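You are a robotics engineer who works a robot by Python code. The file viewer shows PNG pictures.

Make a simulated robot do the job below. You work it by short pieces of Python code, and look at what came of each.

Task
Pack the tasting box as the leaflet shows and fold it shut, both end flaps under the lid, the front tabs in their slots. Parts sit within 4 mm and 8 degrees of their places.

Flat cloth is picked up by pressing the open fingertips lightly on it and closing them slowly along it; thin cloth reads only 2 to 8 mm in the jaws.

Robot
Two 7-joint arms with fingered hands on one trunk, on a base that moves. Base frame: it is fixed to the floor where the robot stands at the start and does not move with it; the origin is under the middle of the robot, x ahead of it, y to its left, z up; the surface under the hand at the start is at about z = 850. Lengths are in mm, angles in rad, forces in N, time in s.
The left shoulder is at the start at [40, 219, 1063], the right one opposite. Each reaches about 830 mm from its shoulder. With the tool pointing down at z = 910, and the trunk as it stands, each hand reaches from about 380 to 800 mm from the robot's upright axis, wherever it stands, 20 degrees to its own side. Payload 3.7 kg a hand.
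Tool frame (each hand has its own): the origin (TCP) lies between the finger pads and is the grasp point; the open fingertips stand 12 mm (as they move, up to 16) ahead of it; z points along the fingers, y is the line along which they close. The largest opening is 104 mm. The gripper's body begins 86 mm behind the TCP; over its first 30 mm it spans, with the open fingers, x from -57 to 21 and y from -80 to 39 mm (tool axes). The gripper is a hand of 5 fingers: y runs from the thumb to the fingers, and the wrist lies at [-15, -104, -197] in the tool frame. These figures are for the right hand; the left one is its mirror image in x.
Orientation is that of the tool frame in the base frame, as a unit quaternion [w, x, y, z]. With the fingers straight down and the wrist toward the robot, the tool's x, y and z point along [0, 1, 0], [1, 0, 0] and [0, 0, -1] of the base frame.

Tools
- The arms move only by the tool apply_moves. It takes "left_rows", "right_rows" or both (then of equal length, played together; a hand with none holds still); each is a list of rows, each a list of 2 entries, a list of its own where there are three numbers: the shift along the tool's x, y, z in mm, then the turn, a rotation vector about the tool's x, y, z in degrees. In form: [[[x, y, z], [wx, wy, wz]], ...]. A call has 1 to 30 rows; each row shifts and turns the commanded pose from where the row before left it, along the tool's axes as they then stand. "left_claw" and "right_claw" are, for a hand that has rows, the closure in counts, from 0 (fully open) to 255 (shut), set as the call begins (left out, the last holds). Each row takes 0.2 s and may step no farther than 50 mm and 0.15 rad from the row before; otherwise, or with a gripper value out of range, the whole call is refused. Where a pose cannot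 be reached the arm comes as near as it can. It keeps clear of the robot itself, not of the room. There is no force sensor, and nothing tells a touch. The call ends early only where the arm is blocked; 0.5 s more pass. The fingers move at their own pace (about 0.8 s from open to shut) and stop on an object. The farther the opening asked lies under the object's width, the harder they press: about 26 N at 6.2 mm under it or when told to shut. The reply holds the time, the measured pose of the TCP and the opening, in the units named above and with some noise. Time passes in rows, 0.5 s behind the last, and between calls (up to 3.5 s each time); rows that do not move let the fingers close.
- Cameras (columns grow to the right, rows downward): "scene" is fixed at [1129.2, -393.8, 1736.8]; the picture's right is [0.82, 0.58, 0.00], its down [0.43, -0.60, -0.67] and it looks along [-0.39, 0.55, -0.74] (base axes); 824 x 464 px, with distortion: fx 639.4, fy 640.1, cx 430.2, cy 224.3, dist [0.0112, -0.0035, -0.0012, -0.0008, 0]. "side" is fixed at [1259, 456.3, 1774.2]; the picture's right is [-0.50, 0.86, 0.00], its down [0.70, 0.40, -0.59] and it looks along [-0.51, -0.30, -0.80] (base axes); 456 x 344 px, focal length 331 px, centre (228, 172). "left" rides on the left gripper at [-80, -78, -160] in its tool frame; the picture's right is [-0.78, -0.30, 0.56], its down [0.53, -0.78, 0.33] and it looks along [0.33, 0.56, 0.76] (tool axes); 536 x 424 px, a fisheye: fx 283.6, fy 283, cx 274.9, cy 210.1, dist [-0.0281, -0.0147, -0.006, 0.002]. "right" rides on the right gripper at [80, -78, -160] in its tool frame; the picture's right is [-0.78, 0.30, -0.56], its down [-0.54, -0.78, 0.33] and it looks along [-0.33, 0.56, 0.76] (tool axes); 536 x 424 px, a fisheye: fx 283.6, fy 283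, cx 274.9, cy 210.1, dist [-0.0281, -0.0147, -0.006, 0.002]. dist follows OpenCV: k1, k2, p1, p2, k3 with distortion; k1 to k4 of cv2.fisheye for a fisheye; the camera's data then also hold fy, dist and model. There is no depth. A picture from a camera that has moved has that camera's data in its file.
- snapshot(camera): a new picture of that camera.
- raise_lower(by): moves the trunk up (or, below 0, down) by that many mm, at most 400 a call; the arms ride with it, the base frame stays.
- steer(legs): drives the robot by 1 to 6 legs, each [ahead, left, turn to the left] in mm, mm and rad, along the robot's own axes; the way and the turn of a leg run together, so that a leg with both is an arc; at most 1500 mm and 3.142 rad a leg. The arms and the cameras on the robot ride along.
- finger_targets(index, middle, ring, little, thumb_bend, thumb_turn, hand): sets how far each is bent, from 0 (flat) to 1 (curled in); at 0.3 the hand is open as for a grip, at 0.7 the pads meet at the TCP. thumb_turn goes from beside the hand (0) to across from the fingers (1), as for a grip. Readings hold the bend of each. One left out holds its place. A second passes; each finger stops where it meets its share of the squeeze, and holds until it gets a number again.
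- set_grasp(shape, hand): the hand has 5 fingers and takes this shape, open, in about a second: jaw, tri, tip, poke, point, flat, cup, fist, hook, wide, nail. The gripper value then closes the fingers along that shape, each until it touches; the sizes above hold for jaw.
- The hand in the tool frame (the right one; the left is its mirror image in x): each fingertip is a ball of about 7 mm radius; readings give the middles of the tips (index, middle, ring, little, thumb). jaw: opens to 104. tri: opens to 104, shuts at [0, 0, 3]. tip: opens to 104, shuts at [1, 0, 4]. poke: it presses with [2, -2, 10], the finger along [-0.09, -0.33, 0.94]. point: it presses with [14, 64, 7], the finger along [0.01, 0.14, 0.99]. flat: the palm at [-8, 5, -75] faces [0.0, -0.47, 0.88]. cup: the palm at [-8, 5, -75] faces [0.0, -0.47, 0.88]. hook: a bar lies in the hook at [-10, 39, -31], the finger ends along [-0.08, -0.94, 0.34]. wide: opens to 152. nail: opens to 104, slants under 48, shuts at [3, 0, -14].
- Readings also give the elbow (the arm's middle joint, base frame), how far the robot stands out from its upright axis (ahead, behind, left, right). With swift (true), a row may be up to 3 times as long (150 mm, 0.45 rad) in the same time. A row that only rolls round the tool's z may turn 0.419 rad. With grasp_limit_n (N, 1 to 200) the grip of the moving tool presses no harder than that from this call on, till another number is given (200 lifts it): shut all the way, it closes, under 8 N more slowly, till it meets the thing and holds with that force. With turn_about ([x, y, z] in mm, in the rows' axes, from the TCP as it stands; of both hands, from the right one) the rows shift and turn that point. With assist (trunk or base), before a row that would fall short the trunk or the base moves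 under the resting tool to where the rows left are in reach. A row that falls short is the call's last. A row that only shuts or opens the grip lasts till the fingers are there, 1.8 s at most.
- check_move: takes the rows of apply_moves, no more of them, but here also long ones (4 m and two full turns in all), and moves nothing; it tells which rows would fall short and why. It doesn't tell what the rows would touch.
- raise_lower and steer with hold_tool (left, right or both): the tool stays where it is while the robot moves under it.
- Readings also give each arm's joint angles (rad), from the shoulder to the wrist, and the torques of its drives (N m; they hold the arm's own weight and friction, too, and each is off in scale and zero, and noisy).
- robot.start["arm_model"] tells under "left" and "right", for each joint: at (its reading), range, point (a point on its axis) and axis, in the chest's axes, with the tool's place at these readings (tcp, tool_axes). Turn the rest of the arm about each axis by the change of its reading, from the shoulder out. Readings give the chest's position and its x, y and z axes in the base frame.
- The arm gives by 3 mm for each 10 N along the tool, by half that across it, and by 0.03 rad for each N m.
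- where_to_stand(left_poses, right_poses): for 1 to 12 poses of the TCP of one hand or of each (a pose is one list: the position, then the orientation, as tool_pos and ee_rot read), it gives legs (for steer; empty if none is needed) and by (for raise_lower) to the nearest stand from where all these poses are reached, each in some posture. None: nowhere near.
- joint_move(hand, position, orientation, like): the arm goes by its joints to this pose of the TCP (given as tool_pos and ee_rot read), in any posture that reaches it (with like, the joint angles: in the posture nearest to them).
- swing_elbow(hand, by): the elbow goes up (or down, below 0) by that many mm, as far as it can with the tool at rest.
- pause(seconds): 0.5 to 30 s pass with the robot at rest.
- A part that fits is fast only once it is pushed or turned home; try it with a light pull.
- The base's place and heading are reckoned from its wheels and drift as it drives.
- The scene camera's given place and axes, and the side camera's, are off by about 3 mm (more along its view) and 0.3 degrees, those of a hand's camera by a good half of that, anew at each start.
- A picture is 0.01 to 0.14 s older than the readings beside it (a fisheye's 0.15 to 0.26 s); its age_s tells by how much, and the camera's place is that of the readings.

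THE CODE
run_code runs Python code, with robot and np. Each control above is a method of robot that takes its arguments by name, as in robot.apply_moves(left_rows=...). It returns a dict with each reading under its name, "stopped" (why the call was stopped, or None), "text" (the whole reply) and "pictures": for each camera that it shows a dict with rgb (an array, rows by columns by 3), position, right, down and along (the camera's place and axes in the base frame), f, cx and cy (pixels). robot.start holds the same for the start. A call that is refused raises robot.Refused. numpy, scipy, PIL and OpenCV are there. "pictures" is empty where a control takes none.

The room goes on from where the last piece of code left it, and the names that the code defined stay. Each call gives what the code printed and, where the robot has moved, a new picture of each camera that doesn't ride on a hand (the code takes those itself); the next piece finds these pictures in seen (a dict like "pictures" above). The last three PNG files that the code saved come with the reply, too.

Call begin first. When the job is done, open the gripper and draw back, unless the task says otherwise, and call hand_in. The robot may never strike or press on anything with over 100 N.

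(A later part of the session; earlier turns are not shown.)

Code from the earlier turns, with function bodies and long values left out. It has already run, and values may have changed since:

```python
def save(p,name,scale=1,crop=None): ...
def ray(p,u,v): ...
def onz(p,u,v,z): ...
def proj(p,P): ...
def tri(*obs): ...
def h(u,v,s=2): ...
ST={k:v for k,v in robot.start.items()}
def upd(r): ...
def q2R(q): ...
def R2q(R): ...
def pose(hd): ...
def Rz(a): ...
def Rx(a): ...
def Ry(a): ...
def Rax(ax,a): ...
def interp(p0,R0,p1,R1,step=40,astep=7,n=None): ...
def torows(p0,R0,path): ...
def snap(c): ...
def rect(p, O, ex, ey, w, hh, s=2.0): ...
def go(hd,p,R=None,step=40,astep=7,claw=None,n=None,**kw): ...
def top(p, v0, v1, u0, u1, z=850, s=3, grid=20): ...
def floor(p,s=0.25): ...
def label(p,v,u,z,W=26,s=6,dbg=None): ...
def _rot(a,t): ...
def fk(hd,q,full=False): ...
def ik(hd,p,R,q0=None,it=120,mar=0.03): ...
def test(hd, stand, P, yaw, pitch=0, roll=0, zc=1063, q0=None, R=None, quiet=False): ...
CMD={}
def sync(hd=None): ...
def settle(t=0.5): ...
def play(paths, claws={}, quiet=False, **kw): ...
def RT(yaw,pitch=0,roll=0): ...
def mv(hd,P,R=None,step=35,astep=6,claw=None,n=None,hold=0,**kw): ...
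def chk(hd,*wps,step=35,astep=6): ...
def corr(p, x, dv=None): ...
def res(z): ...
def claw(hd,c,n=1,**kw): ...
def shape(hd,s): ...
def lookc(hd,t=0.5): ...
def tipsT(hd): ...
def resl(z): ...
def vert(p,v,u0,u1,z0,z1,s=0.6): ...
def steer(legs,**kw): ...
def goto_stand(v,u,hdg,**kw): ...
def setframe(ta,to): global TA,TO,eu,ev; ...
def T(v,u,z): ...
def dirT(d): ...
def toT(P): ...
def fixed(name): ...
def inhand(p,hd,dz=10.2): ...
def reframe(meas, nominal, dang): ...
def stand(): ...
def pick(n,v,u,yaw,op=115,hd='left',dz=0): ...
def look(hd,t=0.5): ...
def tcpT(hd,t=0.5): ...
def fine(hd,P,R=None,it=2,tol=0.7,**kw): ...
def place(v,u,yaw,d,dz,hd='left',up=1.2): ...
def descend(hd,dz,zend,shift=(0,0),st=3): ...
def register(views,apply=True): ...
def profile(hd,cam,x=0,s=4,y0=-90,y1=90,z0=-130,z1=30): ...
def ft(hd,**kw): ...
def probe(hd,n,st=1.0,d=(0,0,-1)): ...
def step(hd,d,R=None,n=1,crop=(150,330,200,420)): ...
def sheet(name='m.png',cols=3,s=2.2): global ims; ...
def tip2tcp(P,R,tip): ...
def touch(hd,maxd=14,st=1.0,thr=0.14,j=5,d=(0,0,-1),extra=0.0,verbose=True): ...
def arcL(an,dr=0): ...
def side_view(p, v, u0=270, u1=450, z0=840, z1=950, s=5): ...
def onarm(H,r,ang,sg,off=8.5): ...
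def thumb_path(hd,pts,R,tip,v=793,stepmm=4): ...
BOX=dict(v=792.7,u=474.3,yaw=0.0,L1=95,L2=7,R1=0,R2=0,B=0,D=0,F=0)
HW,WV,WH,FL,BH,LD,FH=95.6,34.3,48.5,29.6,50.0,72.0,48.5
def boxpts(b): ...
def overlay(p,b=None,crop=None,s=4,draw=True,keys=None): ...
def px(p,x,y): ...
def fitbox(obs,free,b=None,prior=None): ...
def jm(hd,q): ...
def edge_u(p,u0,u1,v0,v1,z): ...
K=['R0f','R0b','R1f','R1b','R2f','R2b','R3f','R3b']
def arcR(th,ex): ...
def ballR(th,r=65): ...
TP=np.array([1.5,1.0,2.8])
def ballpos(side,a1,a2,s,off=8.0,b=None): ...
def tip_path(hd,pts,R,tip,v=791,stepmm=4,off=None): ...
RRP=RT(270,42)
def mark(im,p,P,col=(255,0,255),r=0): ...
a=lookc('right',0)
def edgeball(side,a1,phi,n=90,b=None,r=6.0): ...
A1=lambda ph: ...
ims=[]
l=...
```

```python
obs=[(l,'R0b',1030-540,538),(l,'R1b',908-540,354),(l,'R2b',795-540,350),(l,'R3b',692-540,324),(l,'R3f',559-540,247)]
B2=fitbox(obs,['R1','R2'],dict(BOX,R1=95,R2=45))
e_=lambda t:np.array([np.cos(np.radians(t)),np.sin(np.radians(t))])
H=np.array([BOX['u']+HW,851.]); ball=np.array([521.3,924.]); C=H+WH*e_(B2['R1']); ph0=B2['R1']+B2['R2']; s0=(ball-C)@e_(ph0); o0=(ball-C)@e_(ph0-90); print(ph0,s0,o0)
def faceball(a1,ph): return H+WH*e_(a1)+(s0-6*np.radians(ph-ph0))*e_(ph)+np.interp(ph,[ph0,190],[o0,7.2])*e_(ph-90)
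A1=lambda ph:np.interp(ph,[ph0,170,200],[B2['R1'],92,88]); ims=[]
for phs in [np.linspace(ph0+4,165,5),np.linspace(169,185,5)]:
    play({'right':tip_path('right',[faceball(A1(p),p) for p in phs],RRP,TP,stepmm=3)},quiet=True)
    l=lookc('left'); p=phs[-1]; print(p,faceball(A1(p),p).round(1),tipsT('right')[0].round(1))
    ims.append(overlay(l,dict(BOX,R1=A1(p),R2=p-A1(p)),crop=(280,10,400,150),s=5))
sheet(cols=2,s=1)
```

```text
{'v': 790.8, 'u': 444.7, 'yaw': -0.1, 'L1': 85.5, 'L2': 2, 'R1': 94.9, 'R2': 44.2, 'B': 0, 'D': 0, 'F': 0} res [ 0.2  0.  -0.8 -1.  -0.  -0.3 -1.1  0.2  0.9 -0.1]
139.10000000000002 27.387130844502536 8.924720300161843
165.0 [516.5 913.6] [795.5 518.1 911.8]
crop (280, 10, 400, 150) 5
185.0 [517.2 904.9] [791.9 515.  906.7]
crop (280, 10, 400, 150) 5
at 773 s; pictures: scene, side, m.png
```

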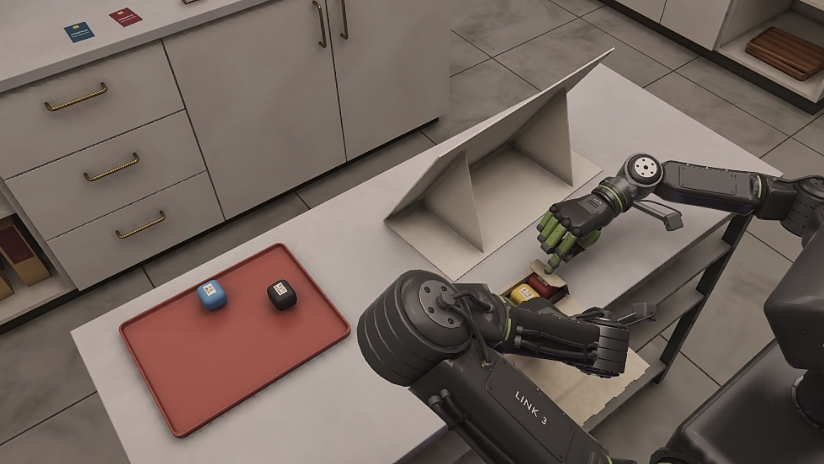

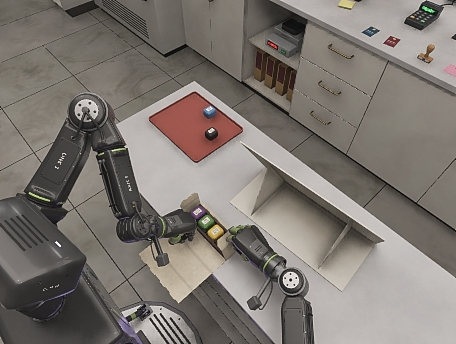

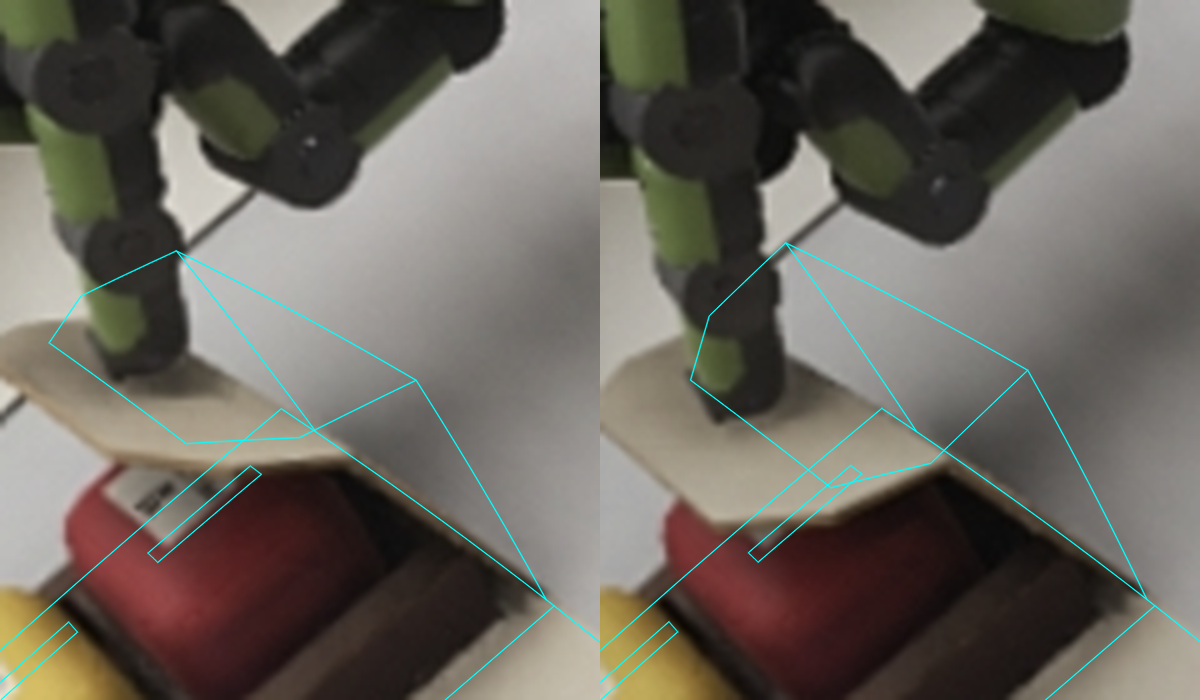

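```python
play({'right':tip_path('right',[(520,908),(526,914),(534,922),(545,932),(560,945)],RRP,TP,stepmm=5)},quiet=True)
a=lookc('right'); l=lookc('left',0)
B2=dict(BOX,R1=86,R2=40)
save(np.hstack([overlay(l,B2,crop=(270,0,410,150),s=5),overlay(a,B2,crop=(170,190,320,340),s=5)]),'a.png')
save(top(a,740,850,330,560,867,5),'b.png')
```

```text
crop (270, 0, 410, 150) 5
crop (170, 190, 320, 340) 5
at 777 s; pictures: scene, side, a.png, b.png
```

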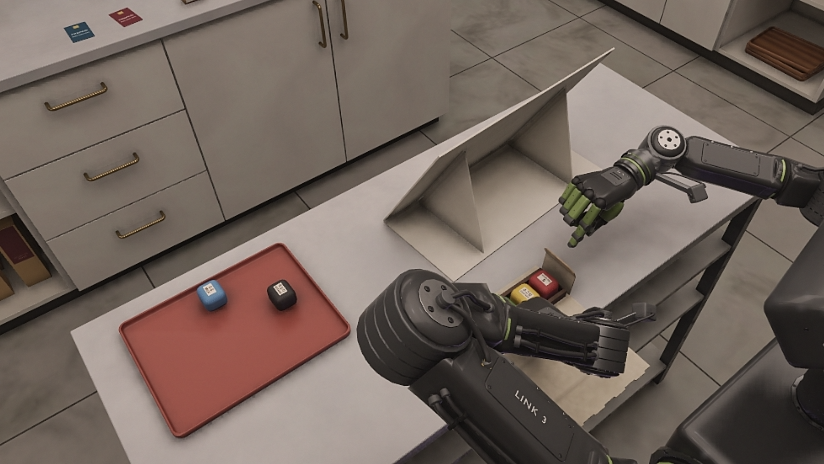

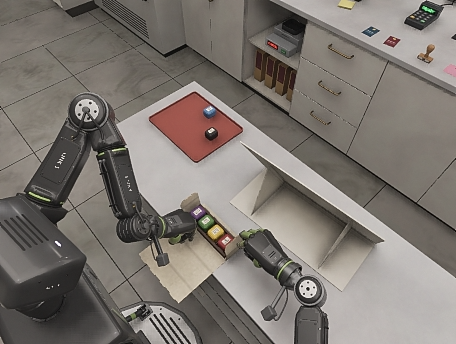

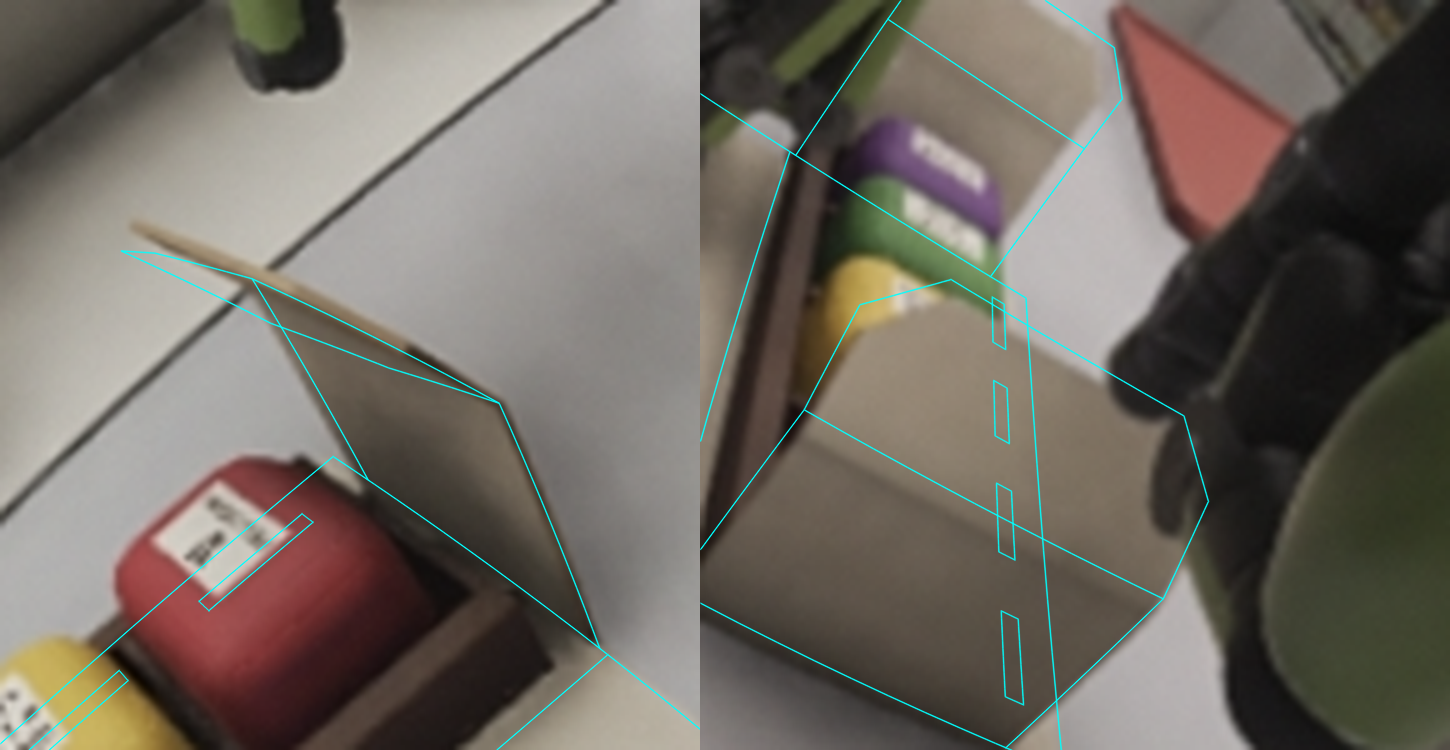

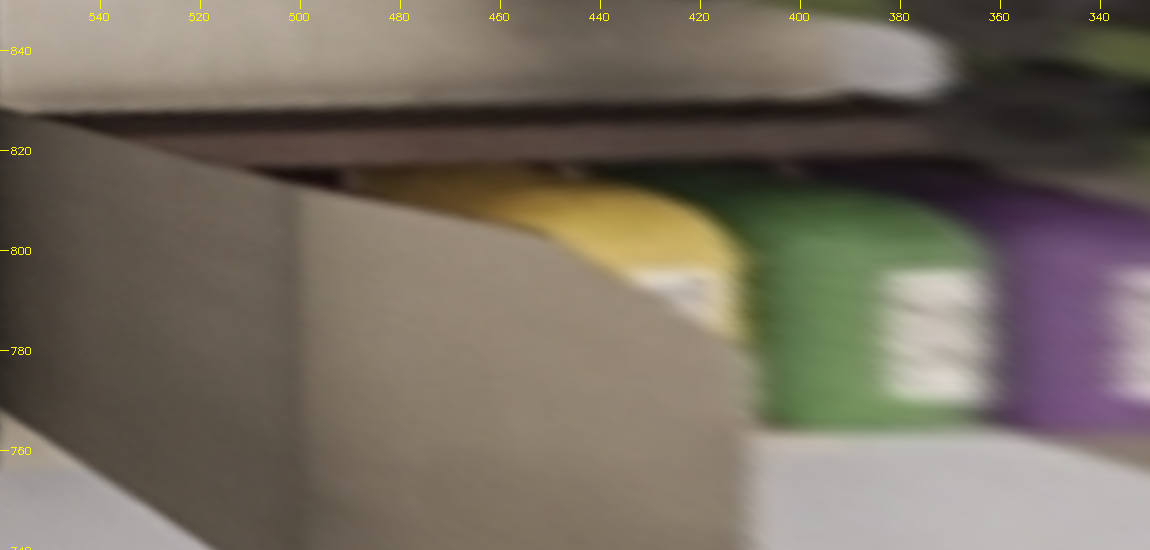

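```python
obs=[(l,'R0b',600,648),(l,'R1b',503,404),(l,'R2b',407,348),(l,'R3b',292,288),(l,'R3f',131,226)]
B2=fitbox(obs,['u','R1','R2'],dict(BOX,R1=85,R2=33)); BOX.update(B2); P_=boxpts(BOX); print(P_['R3b'])
RG=RT(270,0)
mv('right',(791,570,975),RT(270,20),step=15,astep=5); mv('right',(791,560,975),RG,step=15,astep=5)
shape('right','tip'); claw('right',255,n=6); tp=np.array(ST['right_fingertips']); print(tp)
TG=(tp[0]+tp[4])/2
ut,zt=P_['R3b'][1:]
mv('right',tip2tcp((791,ut+1,zt+22),RG,TG),RG,step=15); mv('right',tip2tcp((791,ut+1,zt+10),RG,TG),RG,step=5)
a=lookc('right'); l=lookc('left',0); print(tipsT('right')[[0,4]].round(1),toT(a['tcp']+a['R']@TG).round(1))
save(np.hstack([overlay(l,BOX,crop=(270,0,410,150),s=5),overlay(a,BOX,crop=(170,190,320,340),s=5)]),'a.png')
```

```text
{'v': 790.8, 'u': 444.6, 'yaw': -0.1, 'L1': 85.5, 'L2': 2, 'R1': 84.8, 'R2': 33.1, 'B': 0, 'D': 0, 'F': 0} res [-0.2  0.   0.2 -1.  -1.  -0.6 -0.8  0.4  0.8 -0.5]
[814.25 530.7  925.46]
right T [791.3 567.9 976.4] err [ 0.3 -2.1  1.4] aerr [ 0.1 -0.1  0.1] w 0.0
right T [790.3 555.7 977.1] err [-0.7 -4.3  2.1] aerr [ 0.  -0.5  0.1] w 0.0
[[  1.9   4.3   3.9]
 [ -7.9  -3.3 -55.2]
 [-25.2  -6.1 -61.4]
 [-37.1  -7.  -67.2]
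 [ -1.2  -6.3   3.3]]
right T [790.2 527.3 952.3] err [-0.4 -3.4  1.2] aerr [ 0.  -0.5  0.1] w 0.0
right T [790. 529. 942.] err [-0.7 -1.7  2.9] aerr [ 0.  -0.5  0.1] w 0.0
[[791.2 527.6 939.5]
 [783.6 534.9 938.9]] [790.1 529.6 937.6]
crop (270, 0, 410, 150) 5
crop (170, 190, 320, 340) 5
at 789 s; pictures: scene, side, a.png
```

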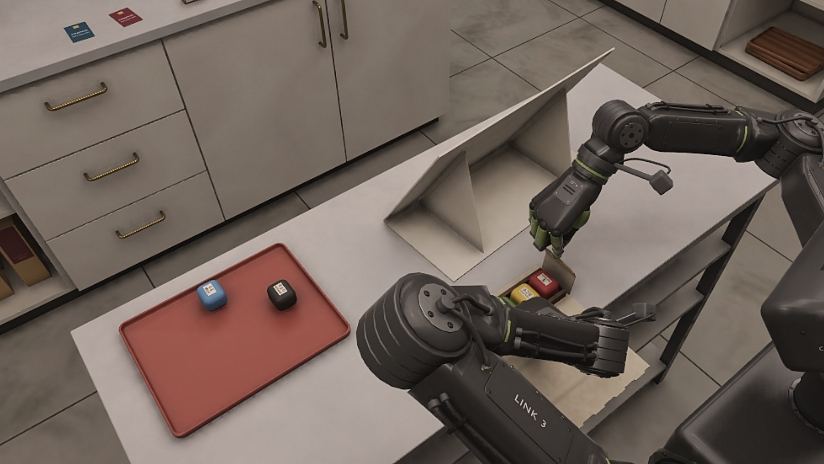

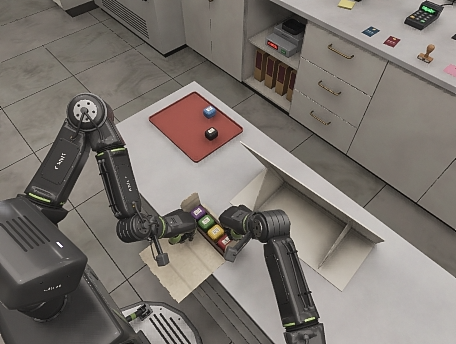

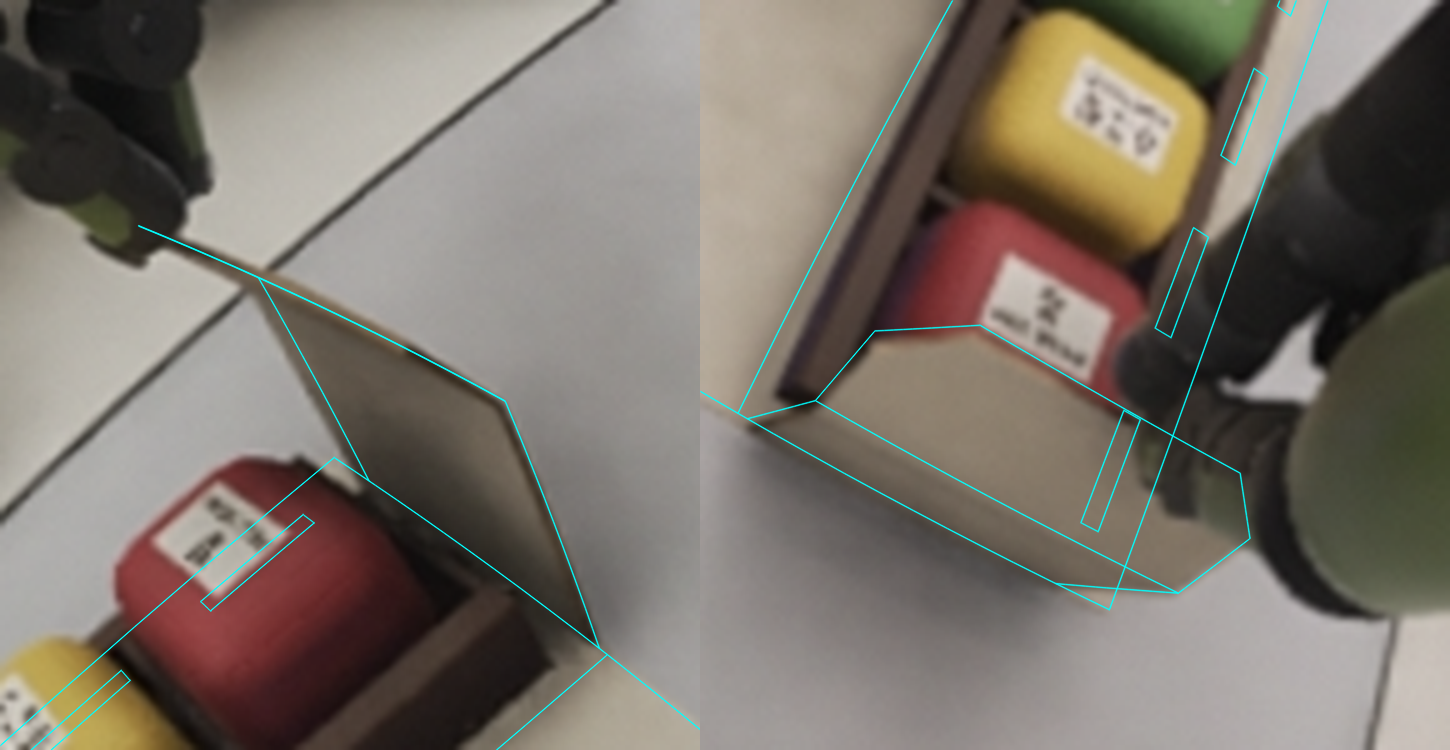

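```python
mv('right',tip2tcp((791,ut+1,zt+20),RG,TG),RG,step=5,quiet=True)
claw('right',215,n=3); print(np.array(ST['right_fingertips'])[[0,4]],ST['right_gripper_width'])
claw('right',249,n=4); print(np.array(ST['right_fingertips'])[[0,4]],ST['right_gripper_width'])
a=lookc('right'); l=lookc('left',0); print(np.array(ST['right_fingertips'])[[0,4]])
save(np.hstack([overlay(l,BOX,crop=(260,0,400,150),s=5),overlay(a,BOX,crop=(170,190,320,340),s=5)]),'a.png')
```

```text
[[ -0.7  14.4   4.4]
 [ -0.1 -16.    4.3]] 15.8
[[ 1.3  9.3  4.2]
 [-0.2 -8.7  3.5]] 1.6
[[ 1.3  9.3  4.2]
 [-0.2 -8.7  3.5]]
crop (260, 0, 400, 150) 5
crop (170, 190, 320, 340) 5
at 795 s; pictures: scene, side, a.png
```

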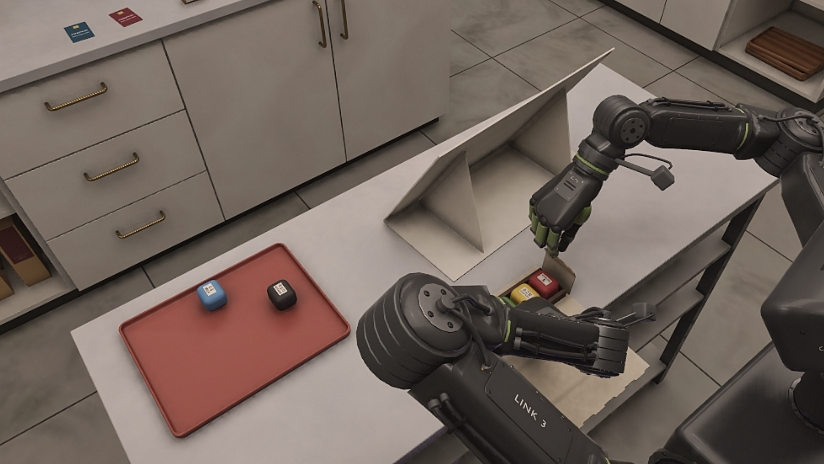

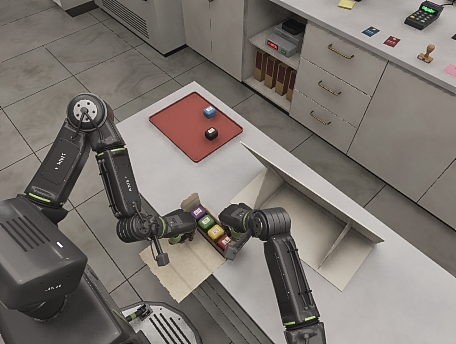

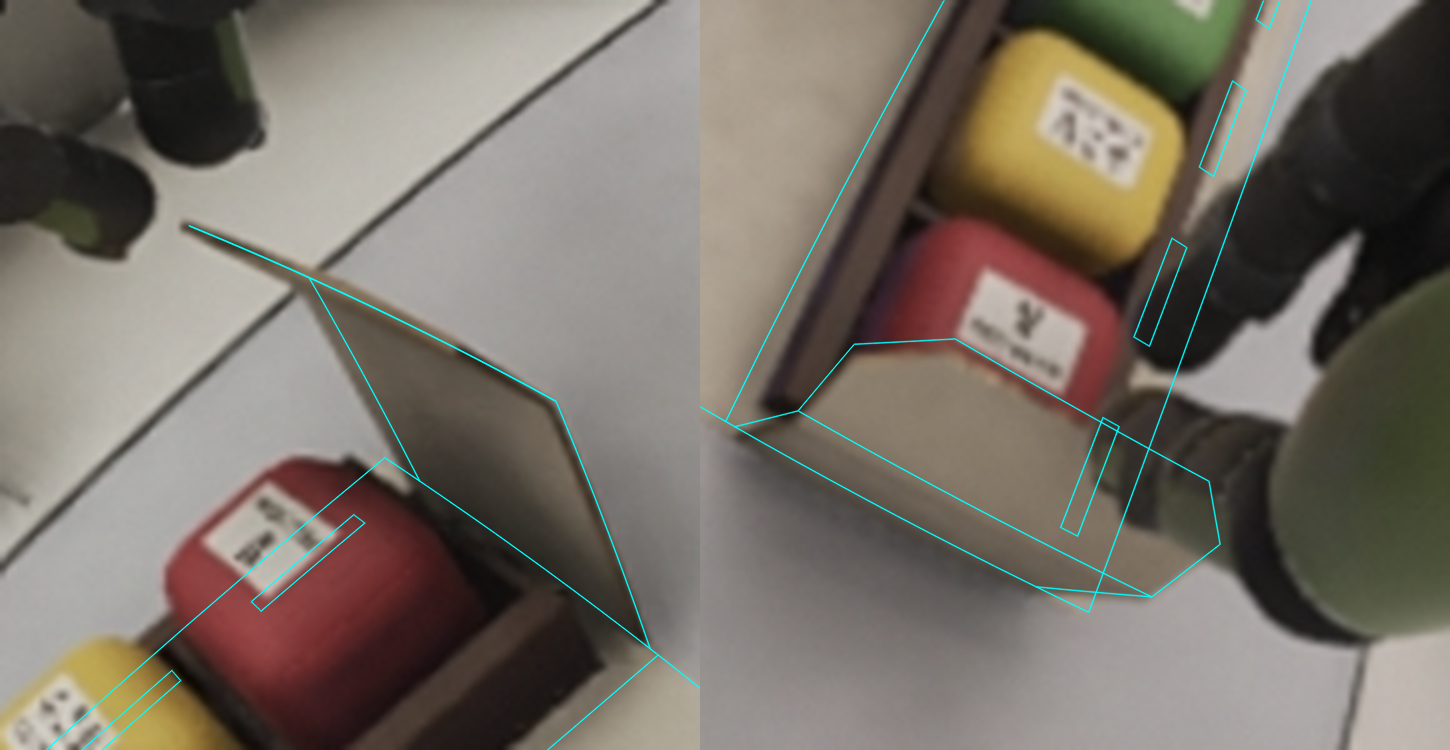

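```python
claw('right',254,n=6); settle(1); tp=np.array(ST['right_fingertips']); print(tp[[0,4]],ST['right_gripper_width'])
TG=(tp[0]+tp[4])/2
def groove(side,a1,phi,b=None):
    b=b or BOX; sg=1 if side=='R' else -1; H=np.array([b['u']+sg*HW,851.]); e=lambda t:np.array([sg*np.cos(np.radians(t)),np.sin(np.radians(t))])
    du=np.interp(phi,[90,120,150,165,180,200],[0,0.3,1.0,1.8,2.2,2.2]); dz=np.interp(phi,[90,120,150,165,180,200],[1.5,2,3.6,5.2,7,10])
    return H+WH*e(a1)+FL*e(phi)+np.array([sg*du,dz])
OFFR=np.array([1.8,-2.2]); ims=[]
g=groove('R',84.8,118); print(g)
for P in [[g+[0,10],g+[0,5]],[g+[0,2],g+[0,0],g+[-.5,-1.5]]]:
    play({'right':tip_path('right',P,RG,TG,stepmm=3)},quiet=True)
    l=lookc('left'); print(tipsT('right')[[0,4]].round(1))
    ims.append(overlay(l,BOX,crop=(270,10,400,150),s=4))
A1=lambda ph:np.interp(ph,[118,125,140,170,200],[84.8,83,85,86,86])
play({'right':tip_path('right',[groove('R',A1(p),p) for p in (124,128,132,136,140)],RG,TG,stepmm=3)},quiet=True)
l=lookc('left'); print(tipsT('right')[[0,4]].round(1),groove('R',85,140))
ims.append(overlay(l,dict(BOX,R1=85,R2=55),crop=(270,10,400,150),s=4))
sheet(cols=3,s=1)
```

```text
[[ 3.4  3.9  4.4]
 [ 0.  -4.4  2. ]] 0.2
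[530.98 927.4 ]
[[793.1 526.3 929.3]
 [789.7 534.6 931.7]]
crop (270, 10, 400, 150) 4
[[793.2 524.1 922.9]
 [789.3 534.8 925.1]]
crop (270, 10, 400, 150) 4
[[791.6 519.5 918.9]
 [788.9 526.6 920.8]] [522.52 921.41]
crop (270, 10, 400, 150) 4
at 803 s; pictures: scene, side, m.png
```

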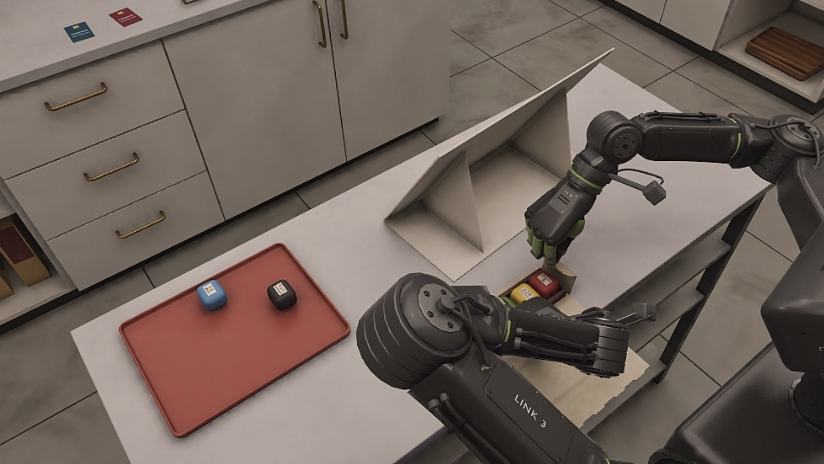

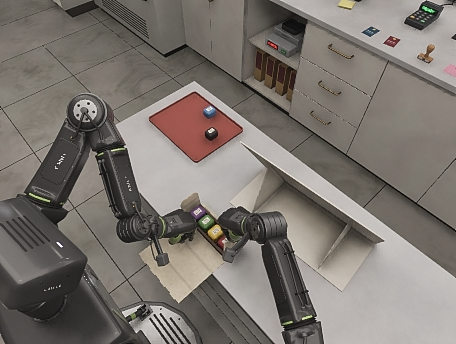

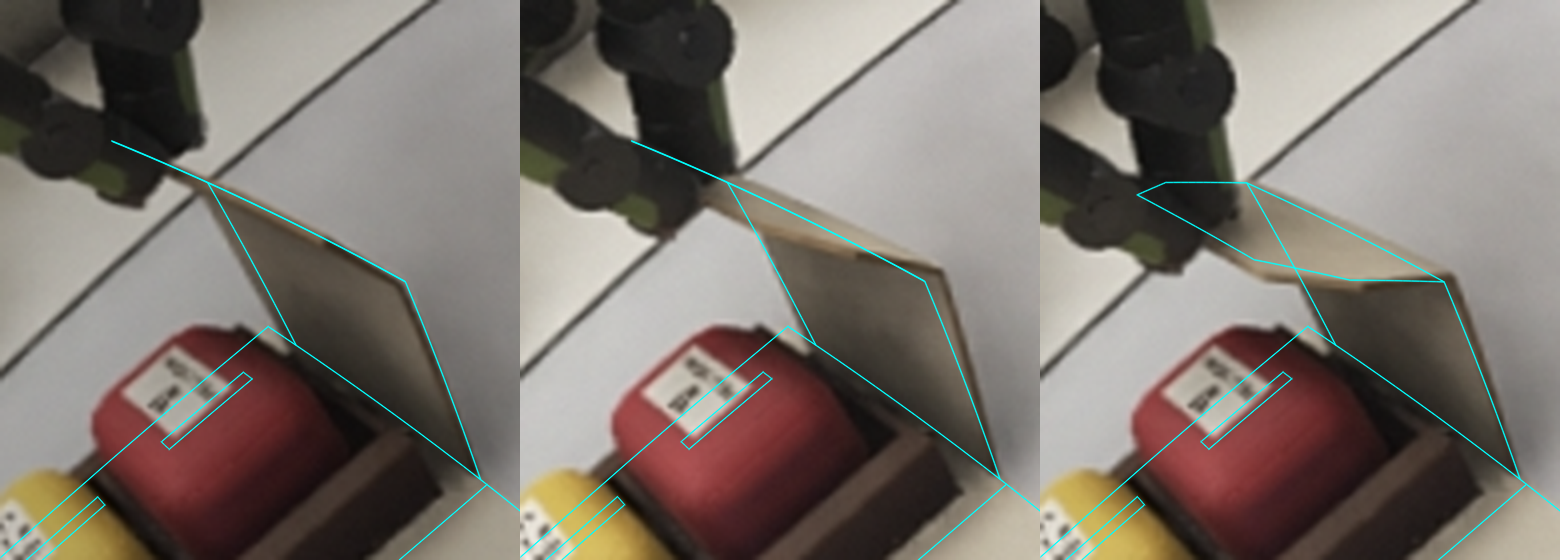

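```python
ims=[]
for phs in [(145,150,155,160),(164,168,172,176),(180,184,188)]:
    play({'right':tip_path('right',[groove('R',A1(p),p) for p in phs],RG,TG,stepmm=3)},quiet=True)
    l=lookc('left'); p=phs[-1]; print(tipsT('right')[[0,4]].round(1),groove('R',A1(p),p),np.array(ST['right_joint torques'])[[0,1,3,4,5,6]])
    ims.append(overlay(l,dict(BOX,R1=A1(p),R2=p-A1(p)),crop=(270,10,400,150),s=4))
sheet(cols=3,s=1)
```

```text
[[791.2 513.3 913.2]
 [786.7 517.7 914.3]] [517.58 914.15] [12.3  -1.64  2.13  0.33  0.55  0.3 ]
crop (270, 10, 400, 150) 4
[[792.1 514.9 909.6]
 [784.7 512.5 911.1]] [516.15 907.97] [11.84 -1.74  2.    0.28  0.6   0.36]
crop (270, 10, 400, 150) 4
[[792.4 516.1 904.4]
 [785.  513.7 905.9]] [516.47 903.46] [12.1  -1.91  2.41  0.3   0.59  0.26]
crop (270, 10, 400, 150) 4
at 808 s; pictures: scene, side, m.png
```

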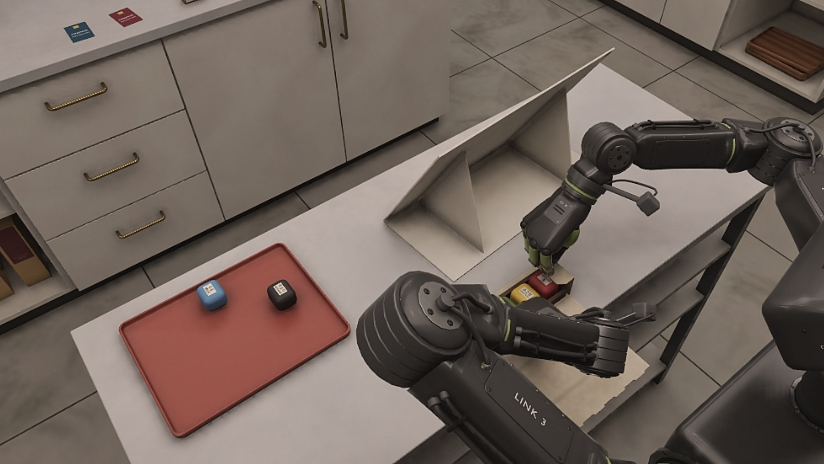

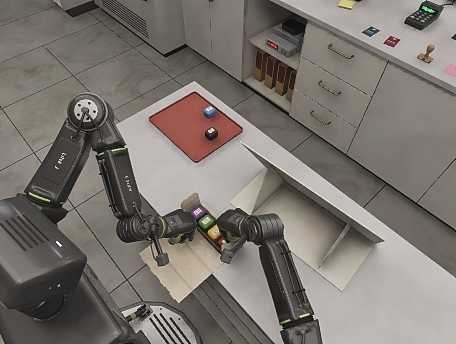

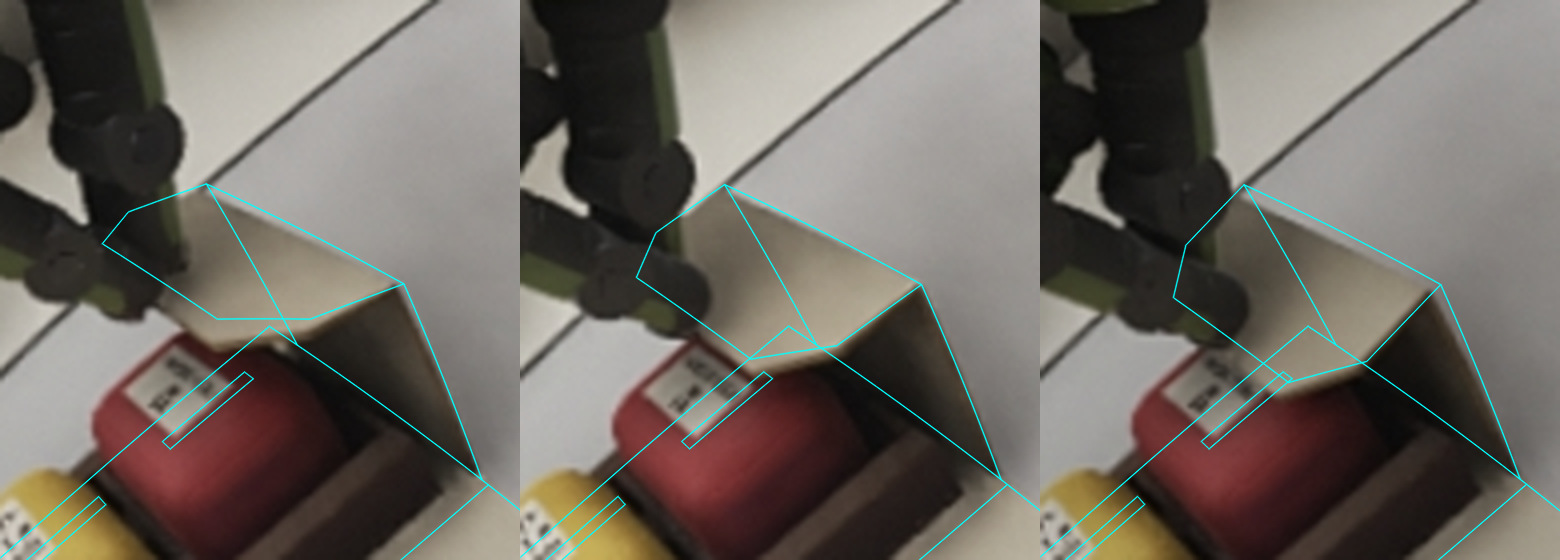

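```python
g=groove('R',86,188); ims=[]
for P in [[g+[1,-1.5],g+[2.5,-3]],[g+[5,-3.8],g+[7,-4.2]]]:
    play({'right':tip_path('right',P,RG,TG,stepmm=2)},quiet=True)
    l=lookc('left'); print(tipsT('right')[[0,4]].round(1),np.array(ST['right_joint torques'])[[0,1,3,4,5,6]])
    ims.append(overlay(l,dict(BOX,R1=82,R2=118),crop=(270,10,400,150),s=4))
settle(2)
play({'right':tip_path('right',[g+[6,-1],g+[4,3],g+[4,9],g+[5,16],g+[8,30]],RG,TG,stepmm=4)},quiet=True)
l=lookc('left'); ims.append(overlay(l,dict(BOX,R1=85,R2=90),crop=(270,10,400,150),s=4))
sheet(cols=3,s=1)
```

```text
[[793.2 518.9 899.9]
 [785.8 516.5 901.4]] [12.6  -2.16  2.37  0.37  0.59  0.28]
crop (270, 10, 400, 150) 4
[[793.5 523.5 898.9]
 [786.1 521.1 900.4]] [12.53 -1.4   2.33  0.09  0.5   0.21]
crop (270, 10, 400, 150) 4
crop (270, 10, 400, 150) 4
at 816 s; pictures: scene, side, m.png
```

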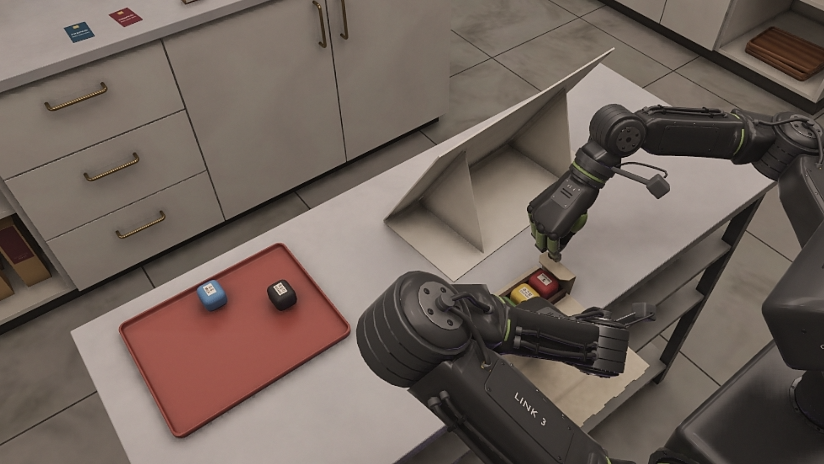

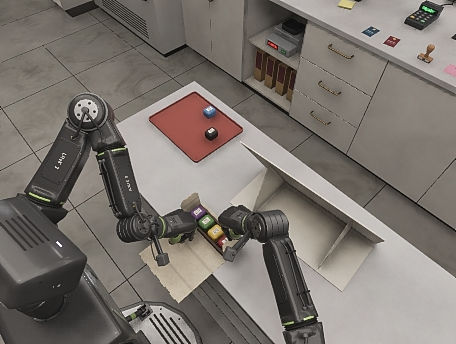

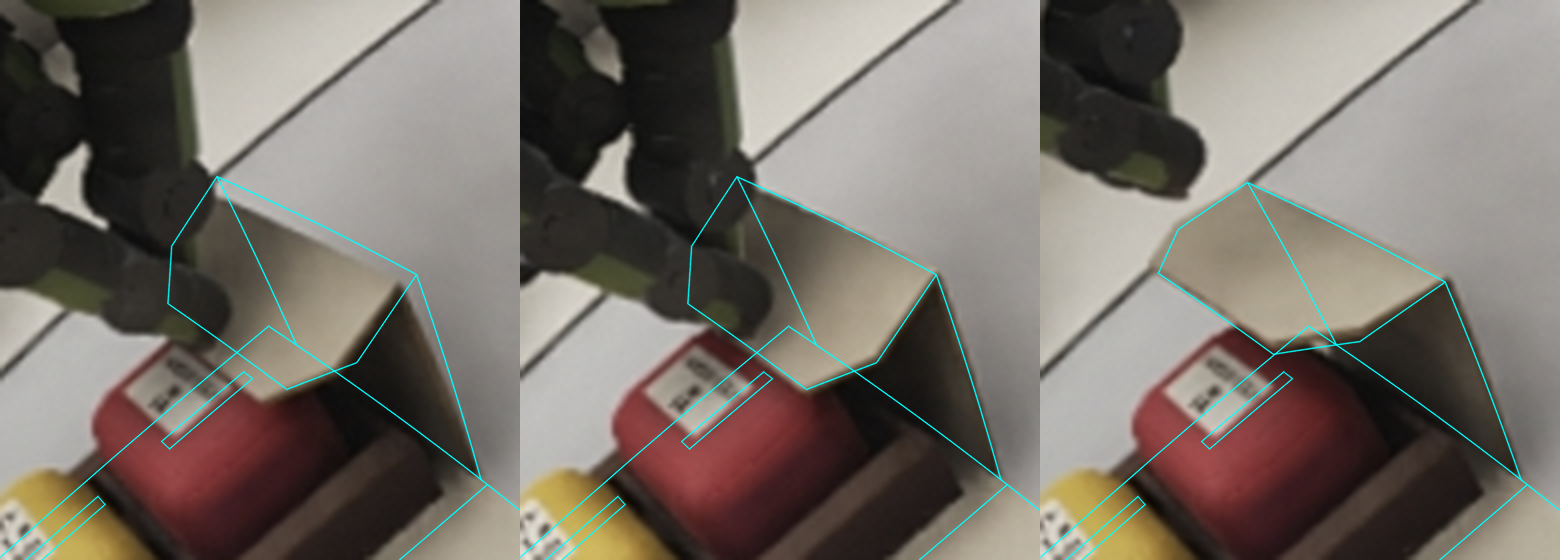

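```python
BOX.update(R1=84.5,R2=86)
mv('right',(800,580,985),RT(262,0))
c=toT(CMD['left'][0]); mv('left',c+[0,0,10],step=4,quiet=True); mv('left',(862,420,975),step=25)
shape('right','poke'); claw('right',255,n=2)
LG=RT(90,0)
for P,y in [((830,380,985),130),((791,348,960),90),((791,375,895),90)]: test('left',stand(),P,y,0,q0=np.array(ST['left_joint angles']))
RRH=RT(215,4)
for P in [(862,500,900),(862,500,860)]: test('right',stand(),P,215,4,q0=np.array(ST['right_joint angles']))
t=chk('left',((830,380,985),RT(130)),((791,345,970),LG))
if 'every row' in t:
    mv('left',(830,380,985),RT(130)); mv('left',(791,345,970),LG)
t=chk('right',((850,530,950),RRH),((862,500,900),RRH),((862,500,860),RRH))
l=lookc('left'); a=lookc('right',0); save(np.hstack([l['rgb'],a['rgb']]),'a.png',1.5)
```

```text
right T [798.5 577.5 985.6] err [-1.5 -2.5  0.6] aerr [-0.4 -0.  -0.1] w 0.2
left T [865.  421.1 974.1] err [ 3.   1.1 -0.9] aerr [-0.2  0.1  0.1] w 0.0
left (830, 380, 985) 130 0 OK  0.0 0.0 [ 2.06  0.85 -1.7   2.16  1.68 -1.01  0.5 ] margin 0.35 4
left (791, 348, 960) 90 0 OK  0.0 0.0 [ 1.84  0.83 -1.63  1.78  2.17 -1.16 -0.69] margin 0.69 5
left (791, 375, 895) 90 0 OK  0.0 0.0 [ 1.75  0.78 -1.72  1.81  2.08 -0.99 -0.68] margin 0.7 4
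right (862, 500, 900) 215 4 OK  0.0 0.0 [ 1.68  0.72 -1.57  2.43  1.02 -1.25  1.21] margin 0.09 4
right (862, 500, 860) 215 4 OK  0.0 0.0 [ 1.54  0.72 -1.61  2.43  0.85 -1.26  1.22] margin 0.08 4
every row is in reach
left T [829.3 380.  982.3] err [-0.7 -0.  -2.7] aerr [0.1 0.  0. ] w 0.0
left T [791.7 345.8 968.2] err [ 0.7  0.8 -1.8] aerr [ 0.2 -0.  -0.1] w 0.0
every row is in reach
at 827 s; pictures: scene, side, a.png
```

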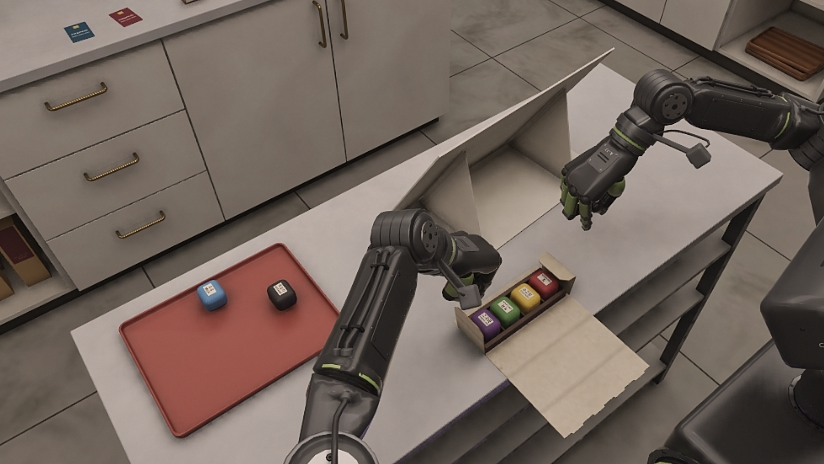

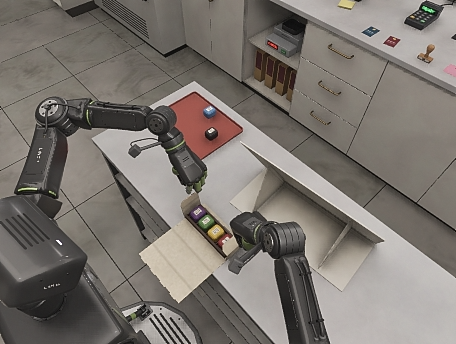

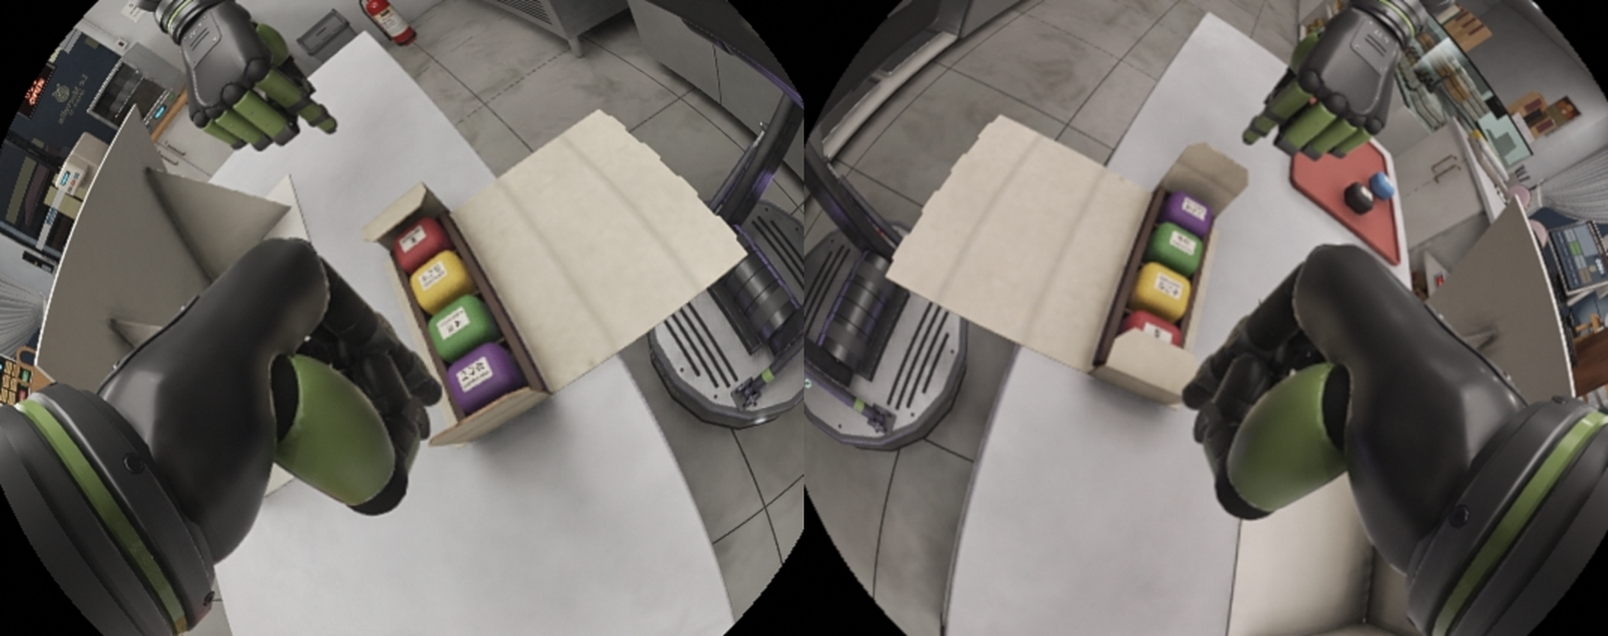

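```python
RRH=RT(203,5); TP=np.array([1.8,0,3.0])
test('right',stand(),(864,468,860),203,5,q0=np.array(ST['right_joint angles']))
t=chk('right',((850,520,975),RT(225,4)),((862,468,930),RRH),((863,468,860),RRH))
if 'every row' in t:
    mv('right',(850,520,975),RT(225,4)); mv('right',(862,468,930),RRH); mv('right',tip2tcp((862,466,866),RRH,TP),RRH,step=12)
    print(tipsT('right')[0]); touch('right',maxd=13,thr=0.22)
shape('left','tip'); claw('left',254,n=6); settle(1); tp=np.array(ST['left_fingertips']); print(tp)
l=lookc('left'); a=lookc('right',0); save(np.hstack([l['rgb'],a['rgb']]),'a.png',1.5)
KL=[k.replace('R','L') for k in K]
save(overlay(a,BOX,s=5,keys=KL),'b.png'); save(overlay(l,BOX,s=5,keys=KL),'c.png')
```

```text
right (864, 468, 860) 203 5 OK  0.0 0.0 [ 1.6   0.49 -1.66  2.4   0.79 -1.48  1.57] margin 0.11 4
every row is in reach
right T [848.9 516.6 976.2] err [-1.1 -3.4  1.2] aerr [-0.3 -0.3 -0.1] w 0.2
right T [862.4 463.9 931.1] err [ 0.4 -4.1  1.1] aerr [-0.3 -0.1 -0.2] w 0.2
right T [862.6 467.5 869.2] err [ 1.  -0.2  0.2] aerr [-0.3 -0.1 -0.2] w 0.2
[862.11 465.27 865.81]
touch at cmd [861.5 467.8 857. ] base 0.13 [0.2, 0.08, 0.08, 0.21, 0.17, 0.2, 0.27, 0.22, 0.25, 0.31, 0.26, 0.49] tip [863.46 463.81 858.48]
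[[ -2.6   2.8   3.6]
 [  8.7  -4.  -50.5]
 [ 25.   -6.5 -58.3]
 [ 35.6  -8.3 -64.5]
 [  1.4  -6.8   2.6]]
crop (178, 36, 297, 144) 5
crop (263, 239, 381, 309) 5
at 848 s; pictures: scene, side, a.png, b.png, c.png
```

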